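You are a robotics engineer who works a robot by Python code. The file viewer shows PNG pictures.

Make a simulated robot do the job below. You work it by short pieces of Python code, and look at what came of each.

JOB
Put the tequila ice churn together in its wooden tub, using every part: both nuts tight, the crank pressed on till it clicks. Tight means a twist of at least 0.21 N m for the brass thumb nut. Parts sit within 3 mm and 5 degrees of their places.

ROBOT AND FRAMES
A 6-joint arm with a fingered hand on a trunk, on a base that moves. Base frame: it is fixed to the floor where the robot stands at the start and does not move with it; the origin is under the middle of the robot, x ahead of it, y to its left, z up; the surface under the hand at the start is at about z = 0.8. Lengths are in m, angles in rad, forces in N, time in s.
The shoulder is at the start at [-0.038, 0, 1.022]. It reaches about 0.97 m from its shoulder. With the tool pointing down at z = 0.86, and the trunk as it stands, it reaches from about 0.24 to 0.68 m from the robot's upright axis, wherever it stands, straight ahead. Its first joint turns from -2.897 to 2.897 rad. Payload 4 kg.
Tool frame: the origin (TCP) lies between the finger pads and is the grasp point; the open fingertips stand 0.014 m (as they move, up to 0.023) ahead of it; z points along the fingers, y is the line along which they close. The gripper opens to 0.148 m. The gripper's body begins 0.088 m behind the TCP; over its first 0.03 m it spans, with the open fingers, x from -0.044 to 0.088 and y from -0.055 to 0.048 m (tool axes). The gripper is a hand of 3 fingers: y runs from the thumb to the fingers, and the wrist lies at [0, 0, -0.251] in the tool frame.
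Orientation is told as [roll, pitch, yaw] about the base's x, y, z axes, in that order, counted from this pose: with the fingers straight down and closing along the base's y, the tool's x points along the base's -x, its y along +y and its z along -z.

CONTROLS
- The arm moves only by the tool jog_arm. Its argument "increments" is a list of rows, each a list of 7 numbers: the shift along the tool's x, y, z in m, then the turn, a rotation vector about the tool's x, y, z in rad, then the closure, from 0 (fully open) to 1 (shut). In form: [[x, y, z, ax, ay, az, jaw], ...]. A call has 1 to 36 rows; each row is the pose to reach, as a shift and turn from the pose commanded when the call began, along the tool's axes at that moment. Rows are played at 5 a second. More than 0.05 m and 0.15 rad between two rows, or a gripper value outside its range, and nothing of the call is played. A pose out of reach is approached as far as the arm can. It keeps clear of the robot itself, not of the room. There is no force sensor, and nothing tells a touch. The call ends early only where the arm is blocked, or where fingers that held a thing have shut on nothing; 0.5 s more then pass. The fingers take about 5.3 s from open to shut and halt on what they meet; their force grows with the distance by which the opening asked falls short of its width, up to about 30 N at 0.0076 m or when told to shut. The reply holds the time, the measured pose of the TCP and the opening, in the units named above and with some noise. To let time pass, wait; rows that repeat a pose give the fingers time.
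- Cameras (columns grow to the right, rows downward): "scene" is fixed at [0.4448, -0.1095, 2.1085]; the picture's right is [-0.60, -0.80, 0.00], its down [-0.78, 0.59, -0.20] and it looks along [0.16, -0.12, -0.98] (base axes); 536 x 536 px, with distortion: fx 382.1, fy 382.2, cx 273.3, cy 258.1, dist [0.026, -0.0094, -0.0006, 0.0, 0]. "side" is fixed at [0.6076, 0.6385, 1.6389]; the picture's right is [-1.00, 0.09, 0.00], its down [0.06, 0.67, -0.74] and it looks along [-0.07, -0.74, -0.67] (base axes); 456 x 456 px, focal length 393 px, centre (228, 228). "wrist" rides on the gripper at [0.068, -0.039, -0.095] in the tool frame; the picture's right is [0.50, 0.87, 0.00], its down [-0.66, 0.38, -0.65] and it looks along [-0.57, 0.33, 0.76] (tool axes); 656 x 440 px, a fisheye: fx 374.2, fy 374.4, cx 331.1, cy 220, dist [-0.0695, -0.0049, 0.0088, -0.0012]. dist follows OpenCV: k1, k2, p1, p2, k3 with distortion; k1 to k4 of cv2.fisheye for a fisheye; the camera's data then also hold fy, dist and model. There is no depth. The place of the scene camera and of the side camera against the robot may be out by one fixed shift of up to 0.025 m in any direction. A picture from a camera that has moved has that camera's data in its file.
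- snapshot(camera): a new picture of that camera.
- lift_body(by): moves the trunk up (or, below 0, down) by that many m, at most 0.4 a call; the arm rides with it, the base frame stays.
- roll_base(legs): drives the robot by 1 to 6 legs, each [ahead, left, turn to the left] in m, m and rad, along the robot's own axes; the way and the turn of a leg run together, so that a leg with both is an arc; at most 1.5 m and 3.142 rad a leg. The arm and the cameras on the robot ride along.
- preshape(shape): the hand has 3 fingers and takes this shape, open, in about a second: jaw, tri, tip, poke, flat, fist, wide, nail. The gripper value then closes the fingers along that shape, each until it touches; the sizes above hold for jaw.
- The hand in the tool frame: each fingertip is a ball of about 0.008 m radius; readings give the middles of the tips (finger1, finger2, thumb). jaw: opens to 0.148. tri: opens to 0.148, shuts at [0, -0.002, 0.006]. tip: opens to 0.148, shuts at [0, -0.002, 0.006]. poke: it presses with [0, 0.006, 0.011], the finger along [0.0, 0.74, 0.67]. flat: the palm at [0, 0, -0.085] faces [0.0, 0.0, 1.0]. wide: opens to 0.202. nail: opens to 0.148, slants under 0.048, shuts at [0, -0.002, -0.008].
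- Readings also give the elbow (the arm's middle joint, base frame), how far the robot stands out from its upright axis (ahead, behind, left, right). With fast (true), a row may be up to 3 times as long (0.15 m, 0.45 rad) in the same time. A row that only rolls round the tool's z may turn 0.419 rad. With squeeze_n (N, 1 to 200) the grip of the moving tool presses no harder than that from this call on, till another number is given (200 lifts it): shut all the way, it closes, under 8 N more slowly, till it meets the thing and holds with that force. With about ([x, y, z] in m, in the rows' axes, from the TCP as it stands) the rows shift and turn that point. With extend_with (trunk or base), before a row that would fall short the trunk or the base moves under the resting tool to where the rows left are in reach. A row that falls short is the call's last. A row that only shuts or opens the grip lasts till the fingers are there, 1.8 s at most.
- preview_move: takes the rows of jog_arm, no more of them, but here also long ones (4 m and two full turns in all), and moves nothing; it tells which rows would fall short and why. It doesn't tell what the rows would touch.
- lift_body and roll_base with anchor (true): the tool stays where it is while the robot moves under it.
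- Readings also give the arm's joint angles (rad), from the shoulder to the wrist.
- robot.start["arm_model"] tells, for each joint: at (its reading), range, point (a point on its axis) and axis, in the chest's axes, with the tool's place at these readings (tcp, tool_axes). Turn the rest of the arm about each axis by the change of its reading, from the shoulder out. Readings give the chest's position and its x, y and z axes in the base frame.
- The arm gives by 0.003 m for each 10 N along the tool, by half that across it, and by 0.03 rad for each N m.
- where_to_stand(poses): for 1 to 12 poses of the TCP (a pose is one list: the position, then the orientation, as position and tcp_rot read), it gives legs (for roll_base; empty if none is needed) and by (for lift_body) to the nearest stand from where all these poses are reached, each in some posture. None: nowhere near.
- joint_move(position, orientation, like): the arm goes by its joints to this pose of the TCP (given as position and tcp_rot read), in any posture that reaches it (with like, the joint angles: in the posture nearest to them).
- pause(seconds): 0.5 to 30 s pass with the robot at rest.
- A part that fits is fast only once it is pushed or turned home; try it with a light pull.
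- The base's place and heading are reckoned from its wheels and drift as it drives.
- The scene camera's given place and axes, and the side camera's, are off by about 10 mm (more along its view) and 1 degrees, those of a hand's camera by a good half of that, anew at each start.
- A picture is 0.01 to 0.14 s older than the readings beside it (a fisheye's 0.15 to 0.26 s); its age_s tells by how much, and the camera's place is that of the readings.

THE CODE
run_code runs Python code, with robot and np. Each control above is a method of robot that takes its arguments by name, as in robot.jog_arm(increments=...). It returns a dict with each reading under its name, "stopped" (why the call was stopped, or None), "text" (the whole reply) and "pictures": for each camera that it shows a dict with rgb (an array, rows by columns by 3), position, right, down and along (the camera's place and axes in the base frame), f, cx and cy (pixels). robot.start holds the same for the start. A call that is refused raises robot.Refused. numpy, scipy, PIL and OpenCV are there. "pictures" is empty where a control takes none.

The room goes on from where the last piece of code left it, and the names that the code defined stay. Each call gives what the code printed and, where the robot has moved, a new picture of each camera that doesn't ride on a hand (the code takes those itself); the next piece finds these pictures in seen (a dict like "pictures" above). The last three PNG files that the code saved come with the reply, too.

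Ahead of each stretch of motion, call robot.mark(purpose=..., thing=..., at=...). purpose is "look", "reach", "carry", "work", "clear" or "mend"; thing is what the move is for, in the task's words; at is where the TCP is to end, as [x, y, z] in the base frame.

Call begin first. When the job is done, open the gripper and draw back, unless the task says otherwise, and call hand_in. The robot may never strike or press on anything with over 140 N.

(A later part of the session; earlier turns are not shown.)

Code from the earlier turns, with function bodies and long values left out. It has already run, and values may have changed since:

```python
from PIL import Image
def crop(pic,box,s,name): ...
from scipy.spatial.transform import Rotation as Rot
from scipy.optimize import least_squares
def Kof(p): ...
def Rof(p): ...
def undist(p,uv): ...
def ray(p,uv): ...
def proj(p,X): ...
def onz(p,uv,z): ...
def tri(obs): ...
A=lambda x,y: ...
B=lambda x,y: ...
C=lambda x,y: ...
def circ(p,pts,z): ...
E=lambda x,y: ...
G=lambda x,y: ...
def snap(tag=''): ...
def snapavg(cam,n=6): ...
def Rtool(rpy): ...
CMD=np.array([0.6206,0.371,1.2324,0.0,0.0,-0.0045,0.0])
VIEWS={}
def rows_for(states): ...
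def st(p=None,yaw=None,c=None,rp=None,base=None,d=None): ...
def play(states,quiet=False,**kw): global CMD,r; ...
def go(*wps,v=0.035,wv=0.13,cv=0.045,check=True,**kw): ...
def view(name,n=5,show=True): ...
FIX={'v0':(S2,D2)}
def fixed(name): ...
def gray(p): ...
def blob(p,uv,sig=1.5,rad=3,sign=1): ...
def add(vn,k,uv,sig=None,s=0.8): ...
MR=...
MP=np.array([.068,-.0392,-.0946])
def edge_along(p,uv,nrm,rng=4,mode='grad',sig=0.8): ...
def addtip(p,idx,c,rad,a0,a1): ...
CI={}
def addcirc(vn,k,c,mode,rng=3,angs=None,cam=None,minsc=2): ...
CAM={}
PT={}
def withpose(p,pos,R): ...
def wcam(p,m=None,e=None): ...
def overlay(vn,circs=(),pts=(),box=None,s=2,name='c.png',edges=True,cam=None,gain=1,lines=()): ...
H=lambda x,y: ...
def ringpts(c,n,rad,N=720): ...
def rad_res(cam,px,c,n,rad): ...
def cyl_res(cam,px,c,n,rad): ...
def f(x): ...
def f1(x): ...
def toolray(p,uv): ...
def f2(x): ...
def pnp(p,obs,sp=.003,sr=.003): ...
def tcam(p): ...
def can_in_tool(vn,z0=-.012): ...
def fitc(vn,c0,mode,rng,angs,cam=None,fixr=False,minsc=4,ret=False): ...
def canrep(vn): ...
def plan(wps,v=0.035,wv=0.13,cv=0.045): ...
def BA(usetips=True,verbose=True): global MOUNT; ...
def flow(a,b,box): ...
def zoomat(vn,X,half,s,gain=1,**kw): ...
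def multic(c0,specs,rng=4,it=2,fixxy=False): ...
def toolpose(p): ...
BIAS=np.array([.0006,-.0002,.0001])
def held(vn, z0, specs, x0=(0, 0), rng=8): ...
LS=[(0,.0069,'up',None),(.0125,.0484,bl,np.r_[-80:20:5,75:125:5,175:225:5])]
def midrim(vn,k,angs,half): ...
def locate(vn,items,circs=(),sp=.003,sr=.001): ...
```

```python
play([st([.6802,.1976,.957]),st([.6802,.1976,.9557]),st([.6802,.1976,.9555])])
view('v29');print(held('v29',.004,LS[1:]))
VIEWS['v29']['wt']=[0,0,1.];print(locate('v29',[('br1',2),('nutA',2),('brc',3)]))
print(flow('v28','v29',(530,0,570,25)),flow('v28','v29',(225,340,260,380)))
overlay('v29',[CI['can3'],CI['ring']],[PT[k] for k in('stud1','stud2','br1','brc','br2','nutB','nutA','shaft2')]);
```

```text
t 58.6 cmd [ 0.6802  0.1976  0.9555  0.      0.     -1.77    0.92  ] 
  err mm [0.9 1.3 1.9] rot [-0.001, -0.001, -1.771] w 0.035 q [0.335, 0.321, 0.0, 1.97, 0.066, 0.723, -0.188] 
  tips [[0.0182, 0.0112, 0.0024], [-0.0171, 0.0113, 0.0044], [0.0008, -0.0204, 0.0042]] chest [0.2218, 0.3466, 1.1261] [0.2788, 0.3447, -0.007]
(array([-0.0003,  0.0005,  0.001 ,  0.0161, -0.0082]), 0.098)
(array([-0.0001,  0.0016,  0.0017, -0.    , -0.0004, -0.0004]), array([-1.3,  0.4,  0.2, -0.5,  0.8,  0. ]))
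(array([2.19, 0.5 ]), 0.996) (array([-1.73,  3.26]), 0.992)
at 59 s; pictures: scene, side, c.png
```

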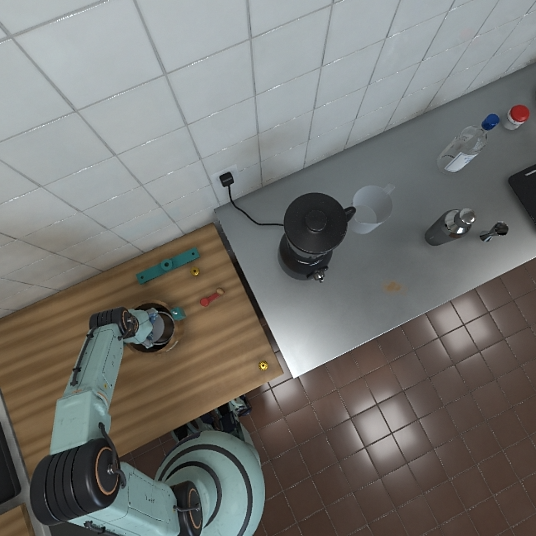

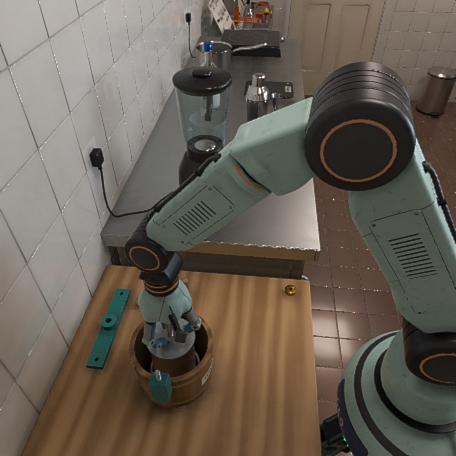

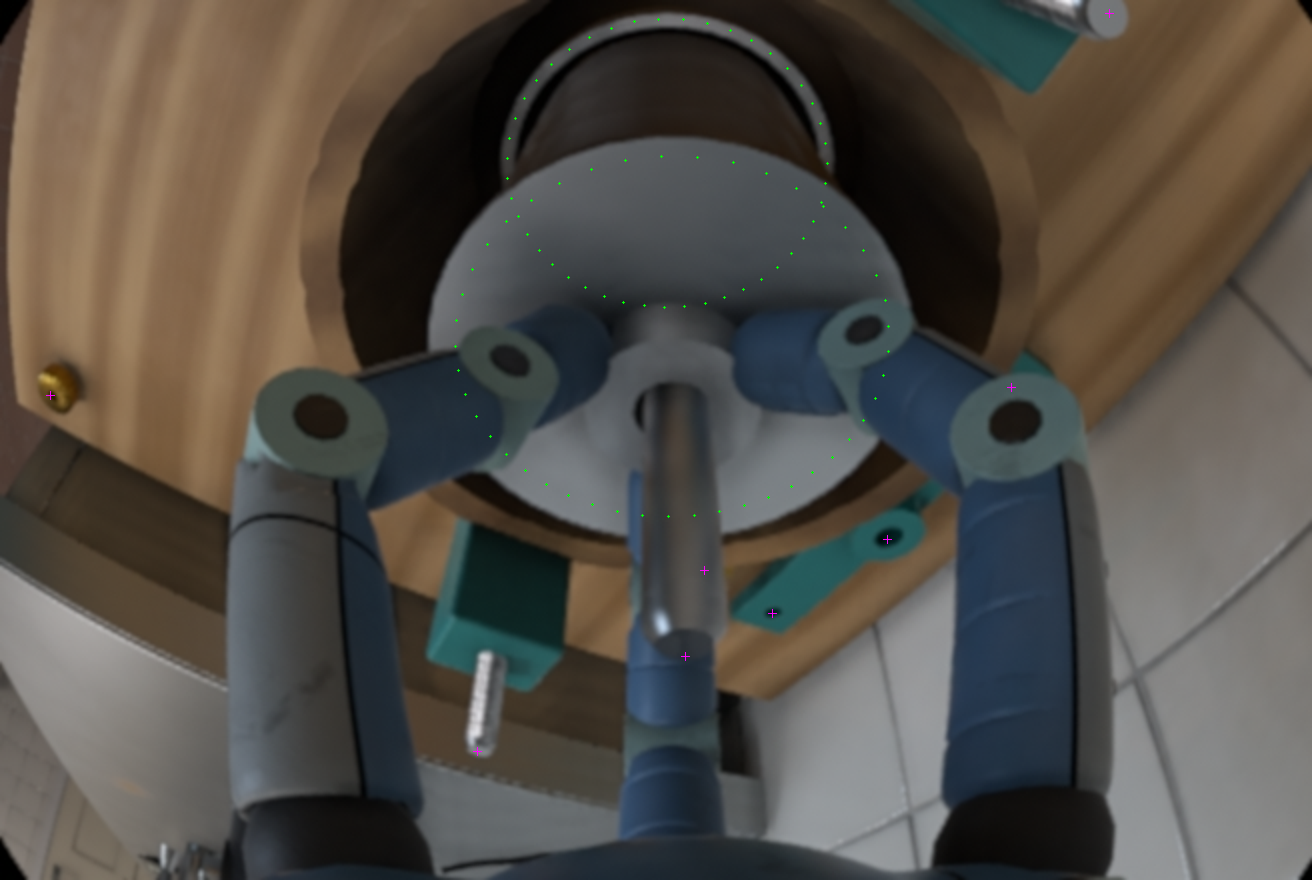

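```python
robot.mark(purpose='clear',thing='lid on the can',at=[0.68,0.198,1.04])
play([st([.6802,.1978,.958],c=0.9),st([.6802,.1978,.958],c=0.68)])
go(st([.6805,.198,1.04],c=0.62,yaw=-1.5),v=0.03)
view('v30');fixed('v30')
print(fitc('v30',np.r_[CI['can3'][:2],.9425,.0484],'grad',4,np.r_[20:230:5]))
overlay('v30',[np.r_[CI['can3'][:2],.9425,.0484],CI['ring']],[PT[k] for k in('stud1','stud2','br1','brc','br2','nutB','nutA','shaft2')]);
pp=[]
for yw in(-1.77,-1.6,-1.45,-1.3,-1.1,-.9,-.72):
    Rt=Rtool([0,0,yw])
    for sgn in(1,-1): pp.append(Rt.T@np.r_[sgn*.095*np.array([.193,.981]),-.0155])
overlay(VIEWS['v23'],pts=pp,cam=tcam(VIEWS['v23']),name='a.png');
```

```text
t 60.0 cmd [ 0.6802  0.1978  0.958   0.      0.     -1.77    0.68  ] 
  err mm [-0.7 -0.1  0.6] rot [-0.001, 0.0, -1.769] w 0.0469 q [0.335, 0.319, 0.0, 1.969, 0.066, 0.726, -0.188] 
  tips [[0.0272, 0.0147, 0.0052], [-0.0275, 0.015, 0.0049], [0.0001, -0.0316, 0.0061]] chest [0.2218, 0.3466, 1.1261] [0.2788, 0.3447, -0.007]
t 61.5 cmd [ 0.6805  0.198   1.04    0.      0.     -1.5     0.62  ] 
  err mm [0.1 1.1 0.4] rot [-0.001, 0.004, -1.503] w 0.0552 q [0.346, 0.188, 0.0, 1.887, 0.061, 0.941, -0.45] 
  tips [[0.0317, 0.0183, 0.0065], [-0.0311, 0.0179, 0.0059], [-0.0003, -0.0359, 0.0059]] chest [0.2218, 0.3465, 1.1261] [0.2788, 0.3447, -0.007]
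(array([0.6821, 0.1972, 0.9425, 0.0484]), 42, 0.1)
at 62 s; pictures: scene, side, c.png, a.png
```

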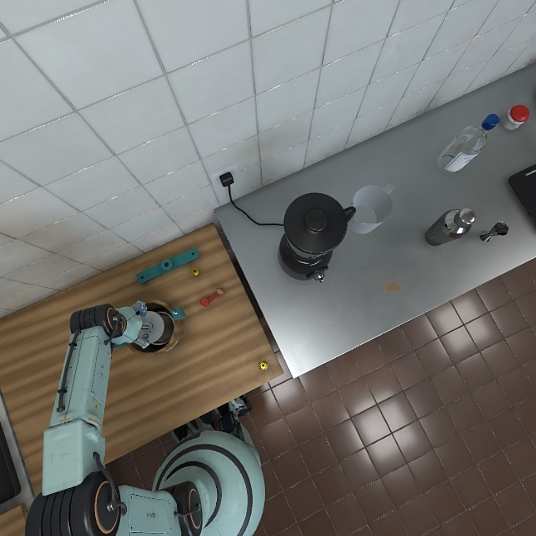

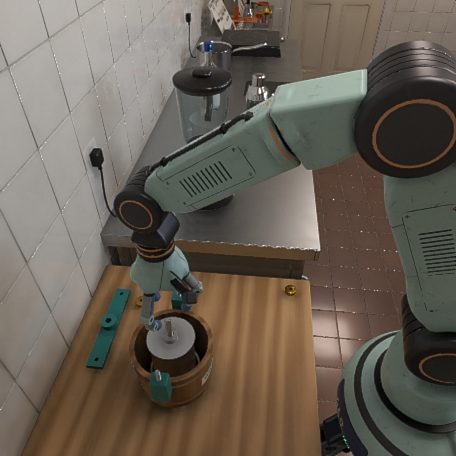

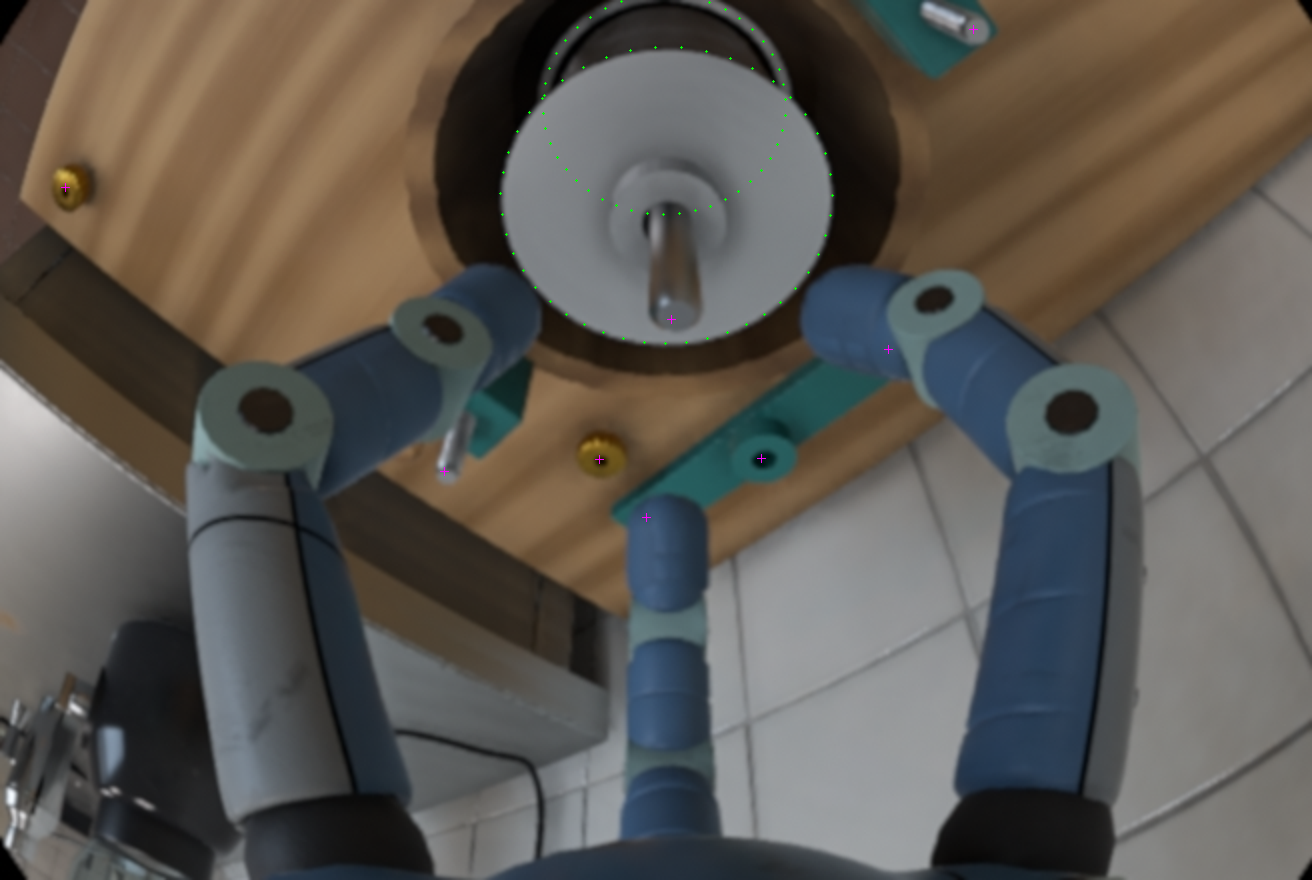

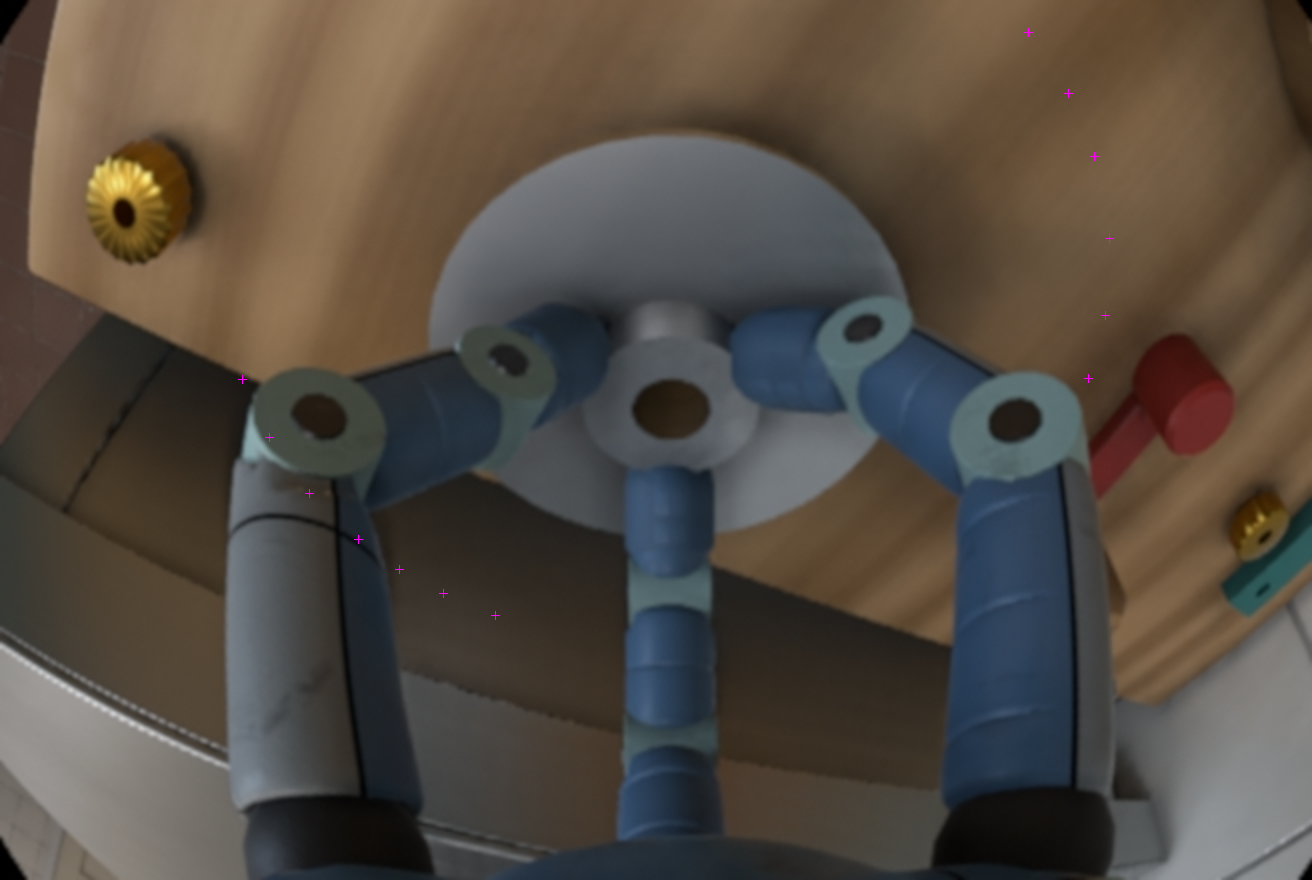

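```python
def toolpose(p):
    Rc=Rof(p)@MR.T; pc=p['position']-Rc@MP
    Rm=Rtool(p['cmd'][3:6]); pm=p['cmd'][:3]
    if 'read' in p: Rr=Rtool(p['read']['tcp_rot']); pr=np.array(p['read']['position'])
    else: Rr,pr=Rm,pm
    if 'read' in p and p['read']['clock']>10: pm=pm+BIAS
    wt=p.get('wt',[.22,.22,.56])
    return wt[0]*pc+wt[1]*pr+wt[2]*pm, Rot.from_matrix([Rc,Rr,Rm]).mean([.45,.45,.1]).as_matrix()
robot.mark(purpose='reach',thing='green bridge of the churn',at=[0.843,0.0615,0.827])
go(st([.775,.125,1.02],-1.56,c=0.58),st([.833,.07,.94],-1.56,c=0.57),st([.842,.0615,.875],-1.56,c=0.57))
view('v31');fixed('v31')
for k,rad in(('br1',.005),('br2',.005),('brc',.007)): print(k,fitc('v31',np.r_[PT[k],rad],'up',7,None))
overlay('v31',[np.r_[PT['brc'],.018]],[PT[k] for k in('br1','brc','br2','nutB','nutA','hub')]);
```

```text
t 64.2 cmd [ 0.842   0.0615  0.875   0.      0.     -1.56    0.57  ] 
  err mm [1.4 0.5 0.2] rot [0.002, -0.002, -1.559] w 0.063 q [0.445, 0.918, 0.0, 1.093, 0.07, 1.007, -0.494] 
  tips [[0.0338, 0.0197, 0.006], [-0.0335, 0.0196, 0.0054], [0.0001, -0.0398, 0.005]] chest [0.2219, 0.3465, 1.1261] [0.2788, 0.3447, -0.007]
br1 (array([ 0.8262, -0.031 ,  0.8112,  0.0044]), 36, 0.08)
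br2 (array([0.8618, 0.1529, 0.812 , 0.0046]), 21, 0.04)
brc (array([0.8441, 0.0612, 0.8277, 0.0072]), 36, 0.04)
at 64 s; pictures: scene, side, c.png
```

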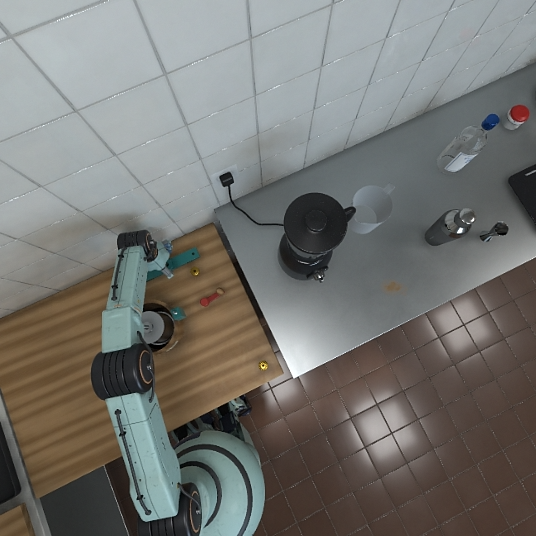

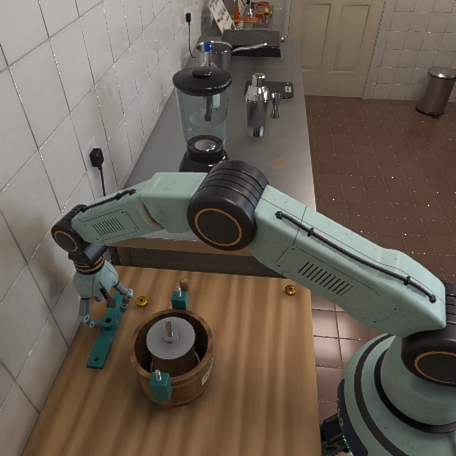

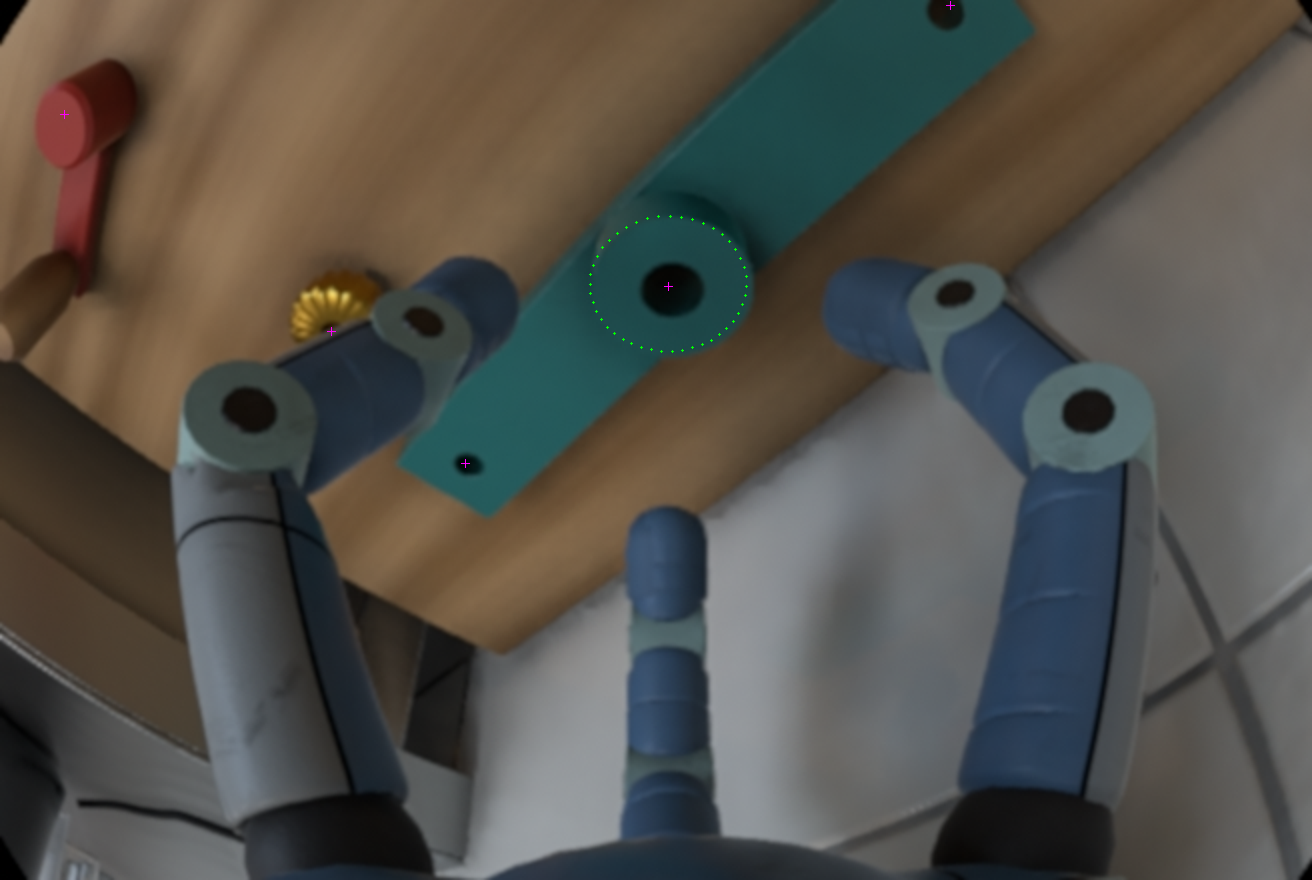

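```python
off=toolpose(VIEWS['v31'])[0]-CMD[:3];print(off)
go(st([.8441-off[0],.0612-off[1],.8265],c=0.63),v=0.022)
view('v32')
for k,rad in(('br1',.0046),('br2',.0046),('brc',.0072)): print(k,fitc('v32',np.r_[PT[k],rad],'up',7,None))
print(toolpose(VIEWS['v32'])[0])
overlay('v32',[np.r_[PT['brc'],.018]],[PT[k] for k in('br1','brc','br2','nutB','nutA','hub')]);
```

```text
[ 0.0007 -0.0004  0.0002]
t 65.7 cmd [ 0.8434  0.0616  0.8265  0.      0.     -1.56    0.63  ] 
  err mm [1.1 1.6 0.9] rot [0.002, -0.002, -1.559] w 0.0538 q [0.44, 0.998, 0.0, 1.077, 0.073, 0.942, -0.494] 
  tips [[0.0309, 0.0185, 0.0061], [-0.0312, 0.0172, 0.0056], [0.0004, -0.036, 0.0065]] chest [0.2219, 0.3466, 1.1261] [0.2788, 0.3447, -0.007]
br1 (array([ 0.8267, -0.0296,  0.8112,  0.0043]), 36, 0.08)
br2 (array([0.8621, 0.1539, 0.812 , 0.0047]), 36, 0.04)
brc (array([0.8445, 0.0624, 0.8277, 0.0072]), 36, 0.04)
[0.844  0.0619 0.8269]
at 66 s; pictures: scene, side, c.png
```

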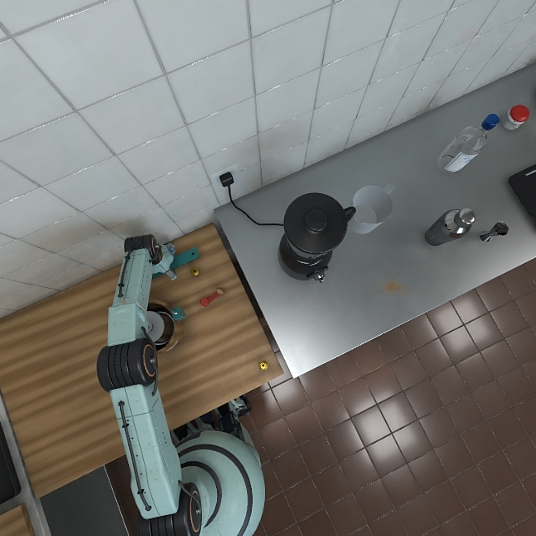

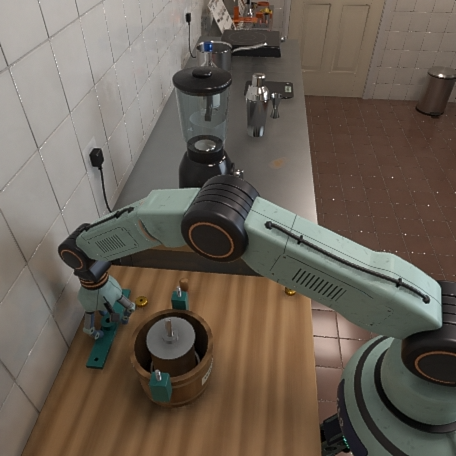

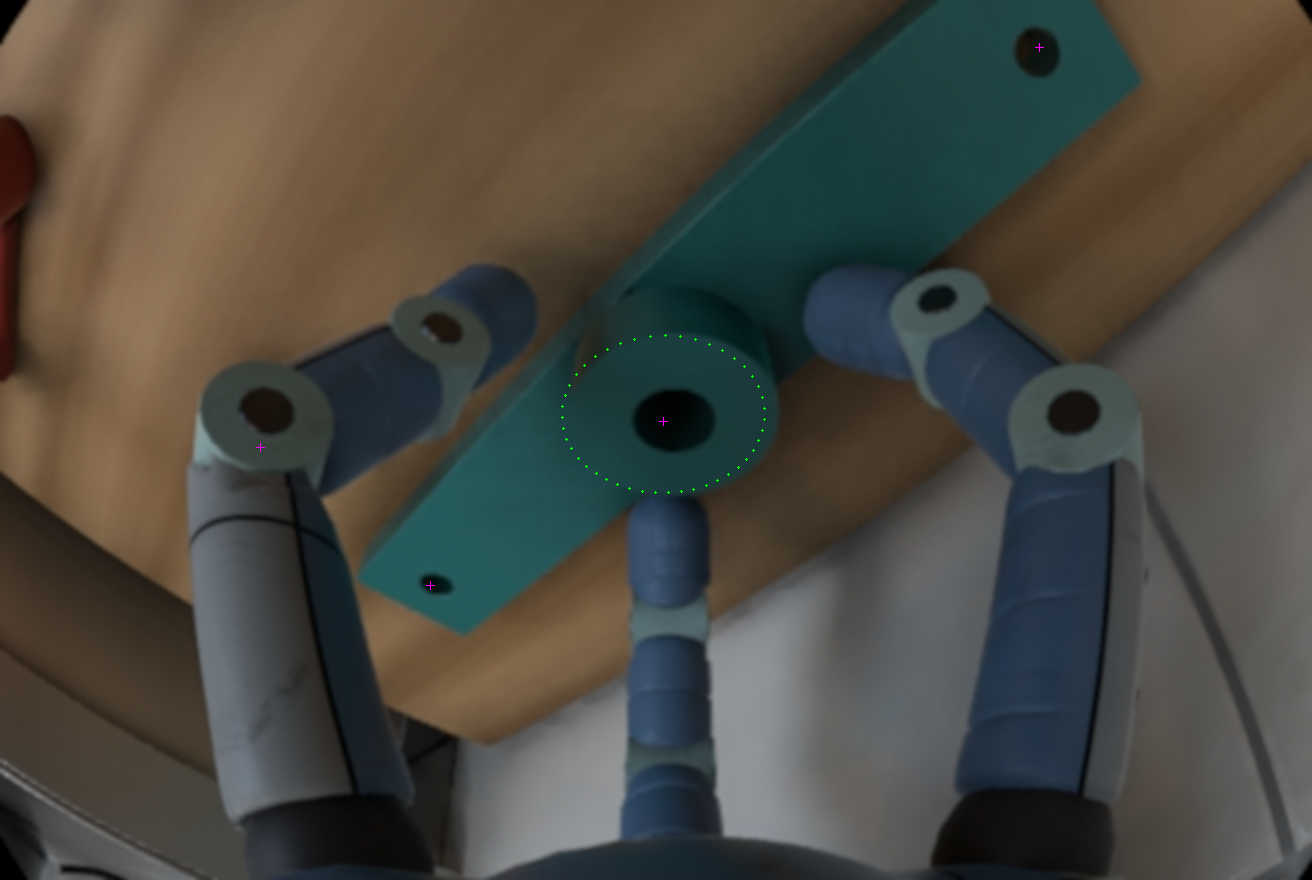

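```python
play([st(c=0.9)],squeeze_n=20)
view('v33',show=False)
robot.mark(purpose='carry',thing='bridge onto the two studs and the shaft',at=[0.681,0.198,0.982])
go(st([.836,.068,.875]),v=0.02)
view('v34');
for b in((500,8,538,44),(200,280,238,304),(312,190,362,230)): print(flow('v32','v33',b),flow('v33','v34',b))
```

```text
t 67.4 cmd [ 0.8434  0.0616  0.8265  0.      0.     -1.56    0.9   ] 
  err mm [0.  1.9 0.9] rot [0.004, -0.002, -1.561] w 0.0342 q [0.44, 0.998, 0.0, 1.077, 0.072, 0.941, -0.492] 
  tips [[0.021, 0.0119, 0.0052], [-0.0194, 0.0123, 0.005], [0.0001, -0.0234, 0.0058]] chest [0.222, 0.3465, 1.1261] [0.2788, 0.3447, -0.007]
t 69.2 cmd [ 0.836  0.068  0.875  0.     0.    -1.56   0.9  ] 
  err mm [ 0.5 -0.4  1.3] rot [0.002, -0.002, -1.559] w 0.0343 q [0.442, 0.894, 0.0, 1.143, 0.07, 0.981, -0.492] 
  tips [[0.0211, 0.0105, 0.0055], [-0.0194, 0.0123, 0.005], [0.0001, -0.0234, 0.0058]] chest [0.2221, 0.3464, 1.1261] [0.2788, 0.3447, -0.007]
(array([ -7.41, -10.74]), 0.994) (array([-4.17, -7.3 ]), 0.815)
(array([6.84, 5.56]), 0.998) (array([4.95, 1.81]), 0.998)
(array([-1.08,  1.74]), 0.998) (array([-0.82, -1.6 ]), 0.997)
at 69 s; pictures: scene, side, c.png
```

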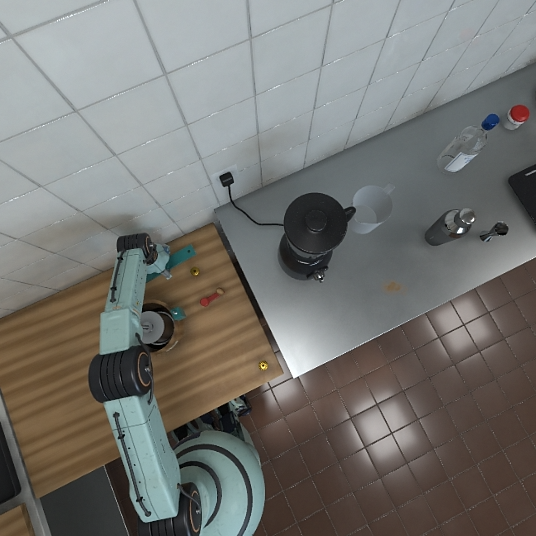

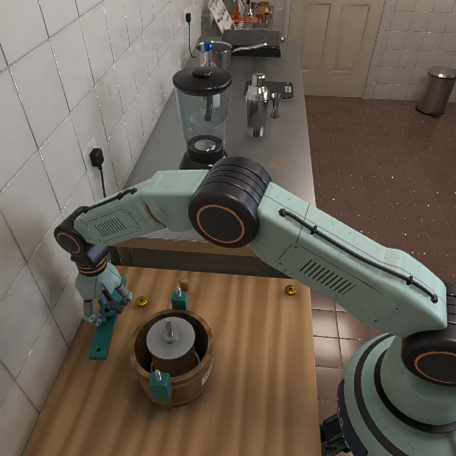

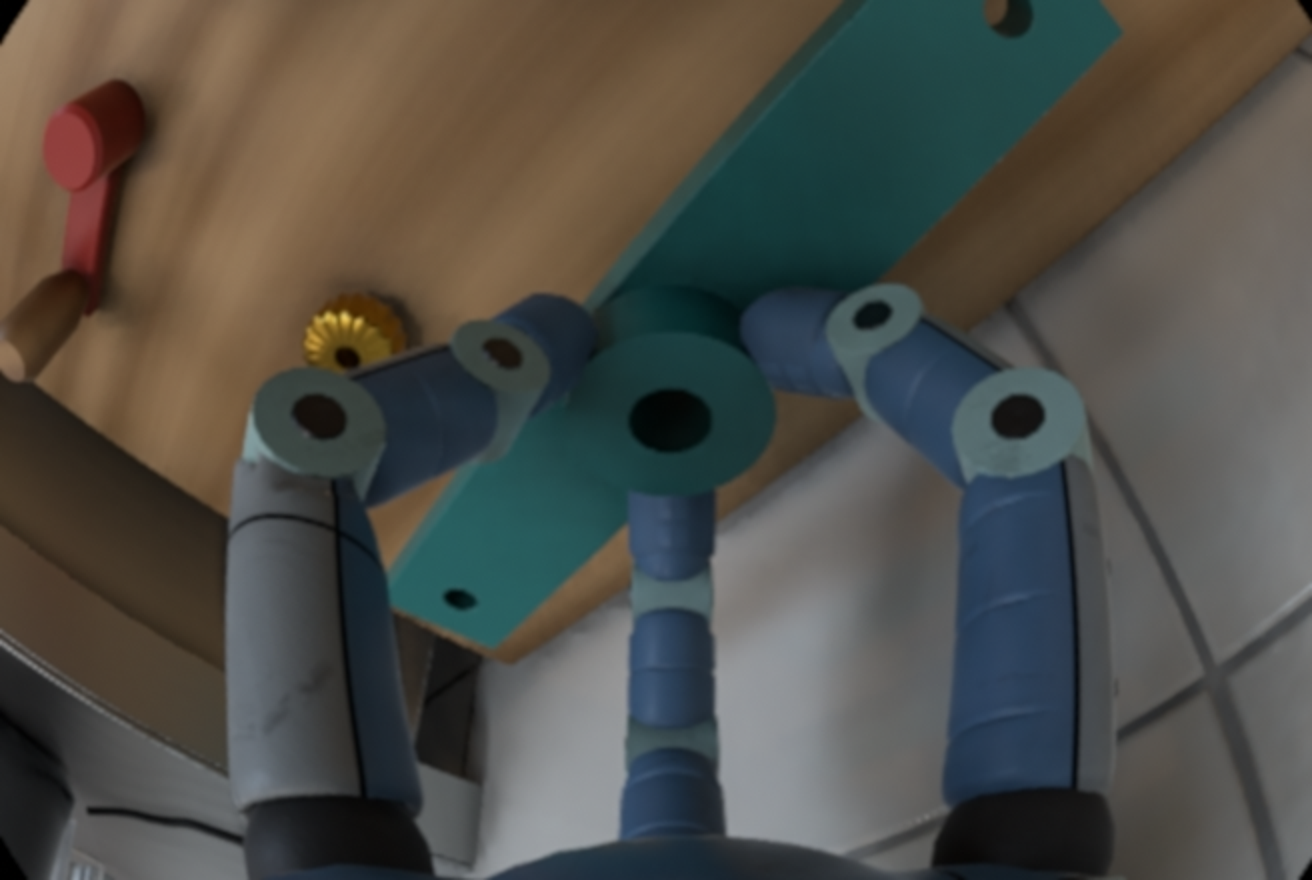

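```python
GM=[-1.,1.,0]   # teal vs wood
def bridge_model(sh):
    Lh,wh,hh,hr,r1,r0=sh; M=[]; hs=.0948
    def circle(c,rad,mode,angs):
        for t in np.radians(angs): M.append((np.array(c)+rad*np.array([np.cos(t),np.sin(t),0]),np.array([np.cos(t),np.sin(t),0]),mode))
    circle([hs,0,0],r1,[-.5,1,.5],np.arange(0,360,20));circle([-hs,0,0],r1,[-.5,1,.5],np.arange(0,360,20));circle([0,0,hh],r0,[-.5,1,.5],np.arange(0,360,15))
    out=[1.,-1,0]
    for x in np.r_[.045:.105:.005]: M.append((np.array([x,-wh,0]),np.array([0,-1.,0]),out))
    for x in np.r_[-.1:-.04:.005]: M.append((np.array([x,-wh,0]),np.array([0,-1.,0]),out))
    for y in np.r_[-.013:.0131:.003]: M.append((np.array([Lh,y,0]),np.array([1.,0,0]),out));M.append((np.array([-Lh,y,0]),np.array([-1.,0,0]),out))
    return M
def modelfit(vn,cam,model,sh,pose,rngs=(12,5,2.5),free_sh=False,tilt_prior=1.,skip=None):
    p=VIEWS[vn];pose=np.array(pose,float);sh=np.array(sh,float)
    Rf=lambda x:Rot.from_rotvec([x[3],x[4],0]).as_matrix()@Rot.from_rotvec([0,0,x[5]]).as_matrix()
    for rng in rngs:
        M=model(sh);R=Rf(pose);E=[]
        for i,(X,nv,mode) in enumerate(M):
            if skip and skip(X): continue
            Xw=pose[:3]+R@X;u=proj(cam,Xw);tg=proj(cam,Xw+1e-4*R@np.cross([0,0,1],nv))-u;n=np.array([tg[1],-tg[0]]);n/=np.linalg.norm(n)
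            if n@(proj(cam,Xw+1e-4*R@nv)-u)<0:n=-n
            if not(2<u[0]<p['rgb'].shape[1]-3 and 2<u[1]<p['rgb'].shape[0]-3): continue
            x,sc=edge_along(p,u,n,rng,mode)
            if sc>2: E.append((i,x,n))
        I=[e[0] for e in E];U=np.array([e[1] for e in E]);N=np.array([e[2] for e in E]);X0=np.array([M[i][0] for i in I])
        def f(x):
            if free_sh: MM=model(x[6:]);X=np.array([MM[i][0] for i in I])
            else: X=X0
            return np.r_[((proj(cam,x[:3]+X@Rf(x).T)-U)*N).sum(1),x[3:5]/tilt_prior*.3]
        s=least_squares(f,np.r_[pose,sh] if free_sh else pose,loss='cauchy' if rng<6 else 'soft_l1',f_scale=.5,x_scale=.001)
        pose=s.x[:6]
        if free_sh: sh=s.x[6:]
    return pose,sh,len(E),round(float(np.median(np.abs(s.fun))),2)
print(onz(wcam(VIEWS['v32']),[C(1141,80),C(465,634),C(359,578)],.81))
b0=modelfit('v32',wcam(VIEWS['v32']),bridge_model,[.112,.018,.016,.018,.0046,.0073],[.845,.061,.81,0,0,np.radians(79)],(6,3,2),True,tilt_prior=.003);print(b0)
BSH=b0[1]
tp,tR=toolpose(VIEWS['v34'])
b1=modelfit('v34',wcam(VIEWS['v34']),bridge_model,BSH,[tp[0],tp[1],tp[2]-.017,0,0,np.radians(84)]);print(b1,b1[0][:3]-tp)
```

```text
[[ 0.8844  0.1672  0.81  ]
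 [ 0.842  -0.0501  0.81  ]
 [ 0.8065 -0.0422  0.81  ]]
(array([0.8453, 0.0612, 0.8097, 0.0023, 0.0005, 1.3797]), array([  0.1115,   0.0188,   0.0163, -51.4939,   0.0047,   0.0073]), 97, 0.1)
(array([0.8369, 0.0672, 0.8594, 0.0021, 0.0007, 1.4705]), array([  0.1115,   0.0188,   0.0163, -51.4939,   0.0047,   0.0073]), 86, 0.1) [ 0.0001 -0.0001 -0.0159]
at 69 s; pictures: none, as the robot has not moved
```

```python
go(st([.818,.085,.99],-1.59),st([.765,.135,1.052],-1.63),st([.6807,.1985,1.038],-1.655),v=0.03)
view('v35');fixed('v35')
def brep(vn,yaw0=1.376):
    tp,tR=toolpose(VIEWS[vn]);b=modelfit(vn,wcam(VIEWS[vn]),bridge_model,BSH,[tp[0],tp[1],tp[2]-.016,0,0,yaw0]);print(b[0],b[2:],b[0][:3]-tp);return b[0]
b=brep('v35')
overlay('v35',[np.r_[CI['can3'][:2],.9425,.0484],CI['ring']],[PT[k] for k in('stud1','stud2','nutB','nutA','shaft2')]);
crop(FIX['v35'][1],(115,255,235,410),6,'a.png')
```

```text
t 72.5 cmd [ 0.6807  0.1985  1.038   0.      0.     -1.655   0.9   ] 
  err mm [1.3 0.6 0.3] rot [-0.001, 0.0, -1.654] w 0.0342 q [0.344, 0.192, 0.0, 1.89, 0.056, 0.934, -0.297] 
  tips [[0.0201, 0.0098, 0.0054], [-0.0205, 0.0109, 0.0045], [0.0001, -0.0234, 0.0058]] chest [0.2221, 0.3465, 1.1261] [0.2788, 0.3447, -0.007]
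[0.6811 0.1977 1.0221 0.0152 0.0003 1.3533] (91, 0.17) [-0.0006 -0.0005 -0.0159]
at 72 s; pictures: scene, side, c.png, a.png
```

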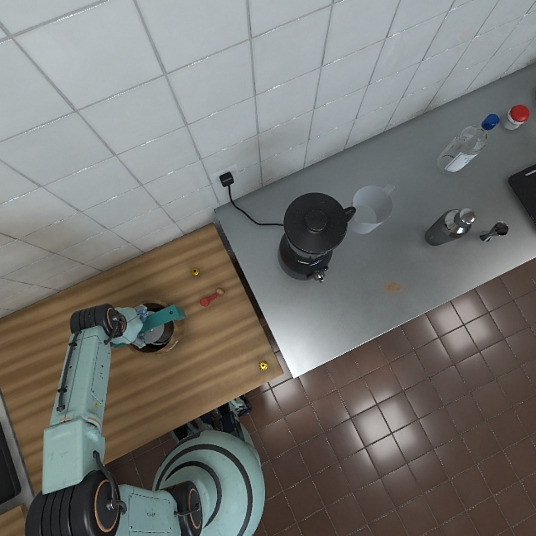

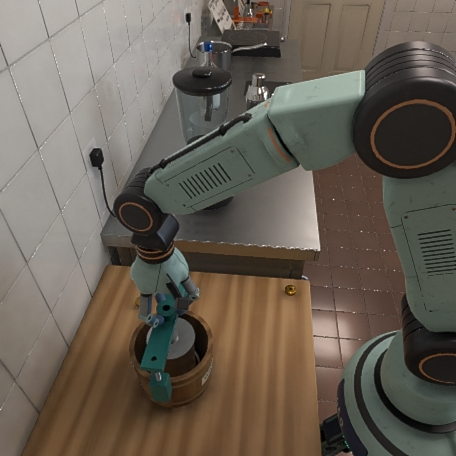

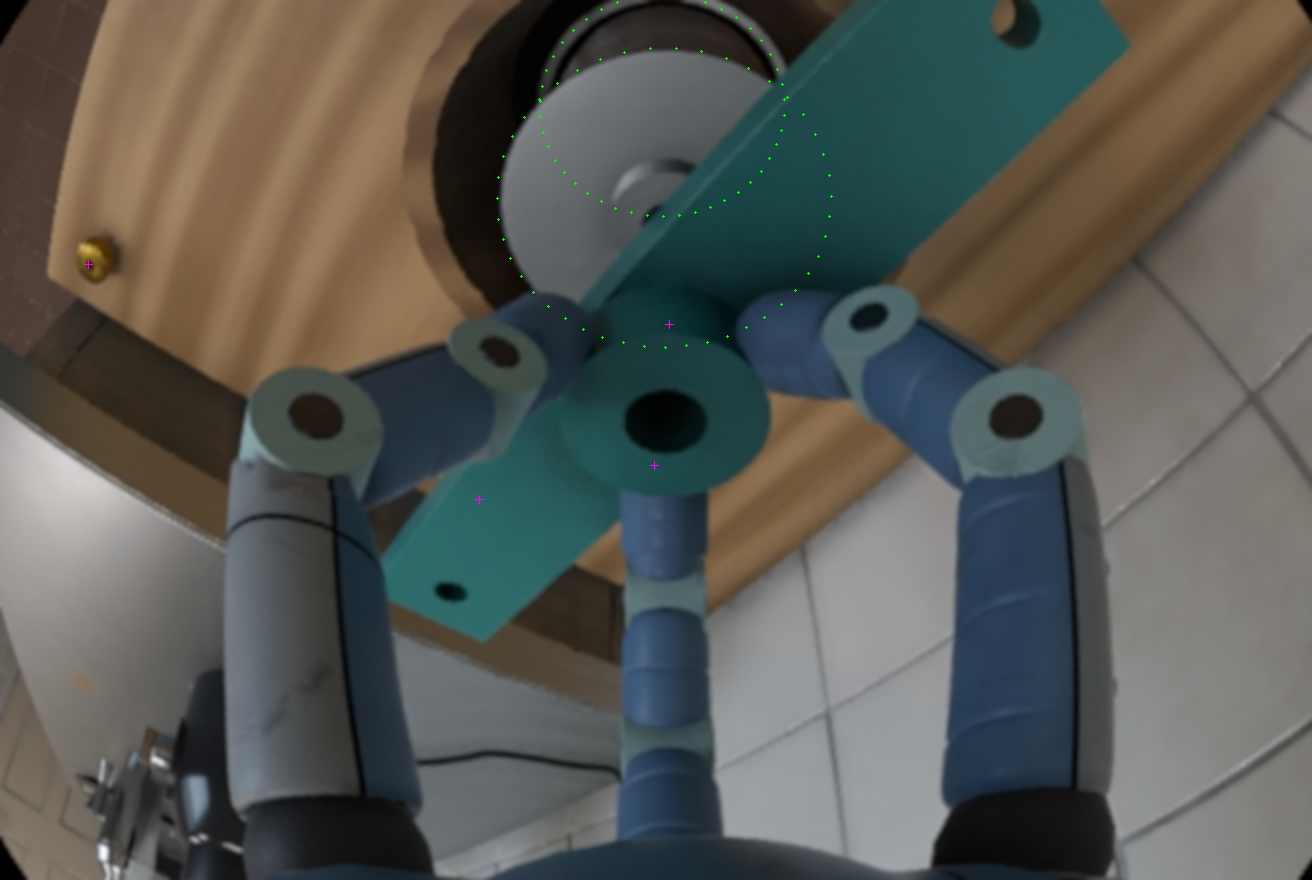

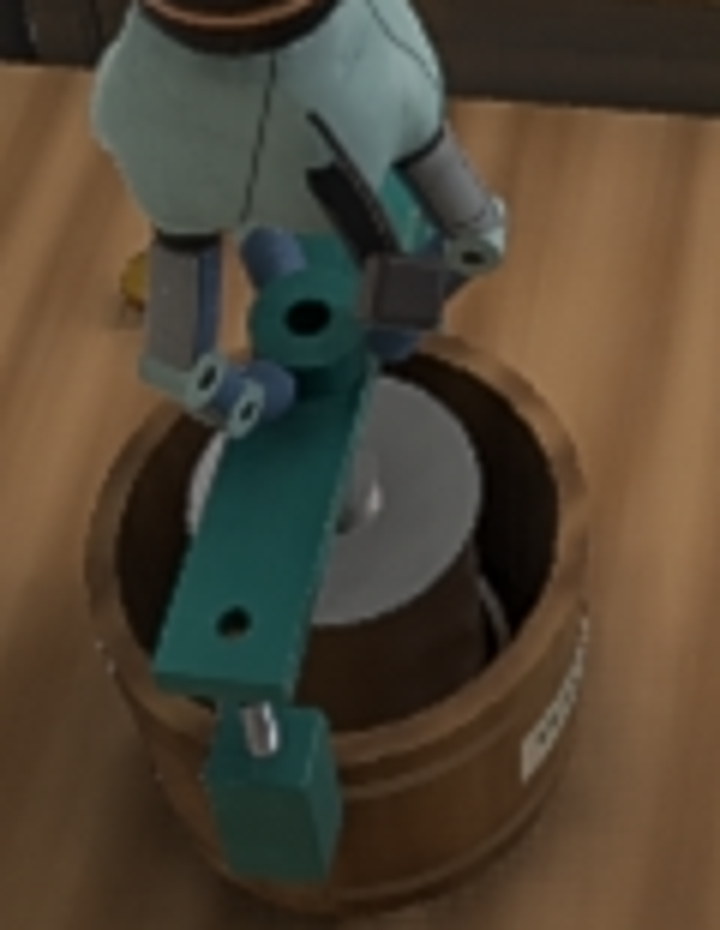

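```python
q30=wcam(VIEWS['v30']); l30=fitc('v30',np.r_[CI['can3'][:2],.9425,.0484],'grad',4,np.r_[70:230:4],fixr=True)[0]
sh30=onz(q30,C(675,316),1.004); s1=onz(q30,C(446,473),.9834); s2=onz(q30,C(978,31),.9834)
print('v30 lid',l30,'shaft',sh30,'studs',s1,s2,(s1+s2)/2,np.arctan2(*(s2-s1)[1::-1]),np.linalg.norm(s2-s1))
for v,a,b_ in(('v27',(481,736),(1087,14)),('v29',(480,747),(1106,17)),('v10',(522,587),(949,12))):
    q=wcam(VIEWS[v]); 
    f=lambda z:np.linalg.norm(onz(q,C(*a),z)-onz(q,C(*b_),z))-.1896
    z=least_squares(lambda z:f(z[0]),[.983]).x[0];s1=onz(q,C(*a),z);s2=onz(q,C(*b_),z)
    print(v,(s1+s2)/2,np.arctan2(*(s2-s1)[1::-1]),fitc(v,np.r_[CI['ring'][:2],z-.152,.0542],'down',4,np.r_[50:180:4])[0])
print('v35 lid',fitc('v35',np.r_[CI['can3'][:2],.9425,.0484],'grad',4,np.r_[75:230:4],fixr=True), fitc('v35',np.r_[CI['ring'][:3],.0542],'down',4,np.r_[50:200:4]))
Image.fromarray(np.hstack([zoomat('v30',PT[k],20,12,1.2,pts=[X]) for k,X in(('stud1',onz(q30,C(446,473),.9834)),('stud2',onz(q30,C(978,31),.9834)),('shaft2',sh30))])).save('a.png')
```

```text
v30 lid [0.682  0.1976 0.9425 0.0484] shaft [0.6827 0.1983 1.004 ] studs [0.6635 0.1053 0.9834] [0.7013 0.2921 0.9834] [0.6824 0.1987 0.9834] 1.3711525396320483 0.1906149863409444
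v27 [0.6821 0.1986 0.9821] 1.3752753850002888 [0.6819 0.1987 0.8301 0.0544]
v29 [0.6821 0.1977 0.9818] 1.3725509253477413 [0.6818 0.1978 0.8298 0.0545]
v10 [0.68   0.1997 0.9873] 1.3750835966701793 [0.6794 0.2001 0.8353 0.0545]
v35 lid (array([0.6826, 0.1978, 0.9425, 0.0484]), 37, 0.09) (array([0.6823, 0.199 , 0.8315, 0.0542]), 22, 0.09)
at 72 s; pictures: a.png
```

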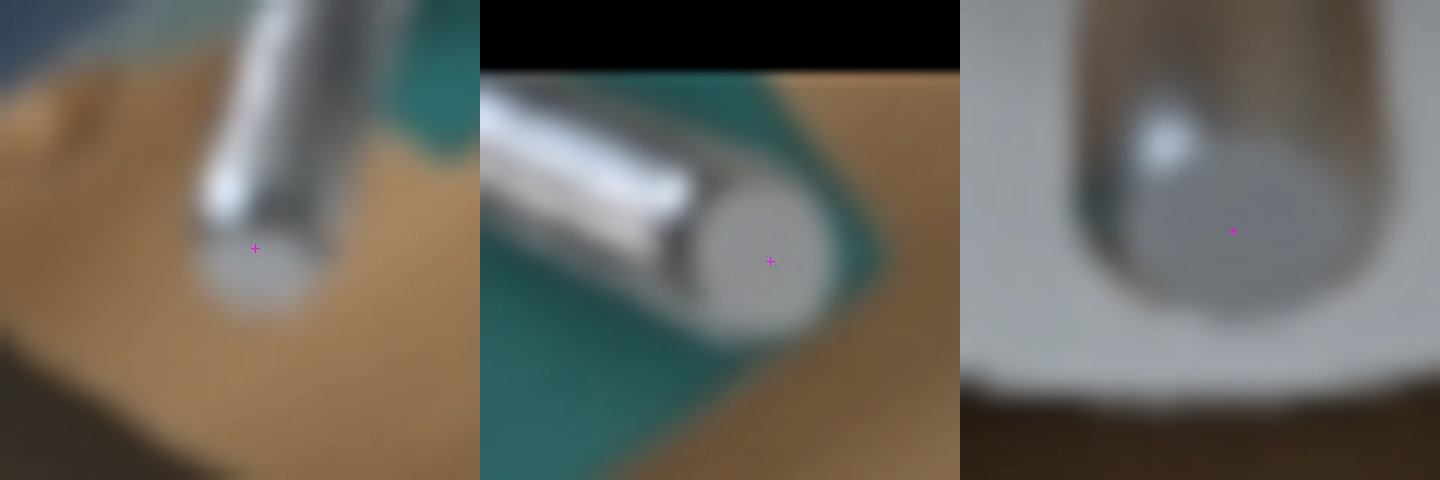

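```python
go(st([.6824,.1992,1.033],-1.633),st([.6822,.1992,1.0125],-1.633),v=0.008)
view('v36');fixed('v36');b=brep('v36')
def refs(vn): print('lid',fitc(vn,np.r_[CI['can3'][:2],.9425,.0484],'grad',4,np.r_[85:230:4],fixr=True),'ring',fitc(vn,np.r_[CI['ring'][:3],.0542],'down',4,np.r_[60:200:4]))
refs('v36')
def holes_of(b,dz=0):
    R=Rot.from_rotvec([b[3],b[4],0]).as_matrix()@Rot.from_rotvec([0,0,b[5]]).as_matrix();return [b[:3]+R@[s*.0948,0,dz] for s in(-1,1)]
def fixview(vn,b):
    VIEWS['Dx']=FIX[vn][1];VIEWS['Sx']=FIX[vn][0];CAM['Dx']=CAM['D'];CAM['Sx']=CAM['S'];h1,h2=holes_of(b)
    u2=blob(VIEWS['Dx'],proj(CAM['D'],h2),1.6,3);u1=blob(VIEWS['Sx'],proj(CAM['S'],h1),1.2,2)
    print('hole1 wrist',h1,'scene',onz(CAM['S'],u1,h1[2]),'stud',PT['stud1']);print('hole2 wrist',h2,'side',onz(CAM['D'],u2,h2[2]),'stud',PT['stud2'])
    Image.fromarray(np.hstack([zoomat('Dx',PT['stud2'],25,14,1.5,lines=[(PT['stud2']-[0,0,.027],PT['stud2']+[0,0,.03])]),zoomat('Sx',PT['stud1'],25,14,1.5,pts=[np.r_[PT['stud1'][:2],h1[2]]])])).save('a.png')
fixview('v36',b)
overlay('v36',[np.r_[CI['can3'][:2],.9425,.0484],CI['ring']],[PT[k] for k in('stud1','stud2','nutB','nutA','shaft2')]);
```

```text
t 74.4 cmd [ 0.6822  0.1992  1.0125  0.      0.     -1.633   0.9   ] 
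  err mm [-0.1  0.7 -0.2] rot [-0.001, 0.0, -1.635] w 0.0347 q [0.337, 0.232, 0.0, 1.915, 0.059, 0.867, -0.312] 
  tips [[0.0201, 0.0098, 0.0054], [-0.021, 0.0103, 0.0051], [0.0002, -0.0246, 0.0054]] chest [0.222, 0.3465, 1.1261] [0.2788, 0.3447, -0.007]
[ 0.6819  0.1984  0.9963  0.022  -0.0122  1.3674] (90, 0.2) [-0.0008 -0.0007 -0.0159]
lid (array([0.6818, 0.1974, 0.9425, 0.0484]), 36, 0.09) ring (array([0.6818, 0.1985, 0.8315, 0.0542]), 24, 0.08)
hole1 wrist [0.6628 0.1055 0.994 ] scene [0.663  0.1072 0.994 ] stud [0.6629 0.105  0.9834]
hole2 wrist [0.7011 0.2912 0.9986] side [0.7002 0.2909 0.9986] stud [0.6997 0.2912 0.9834]
at 74 s; pictures: scene, side, a.png, c.png
```

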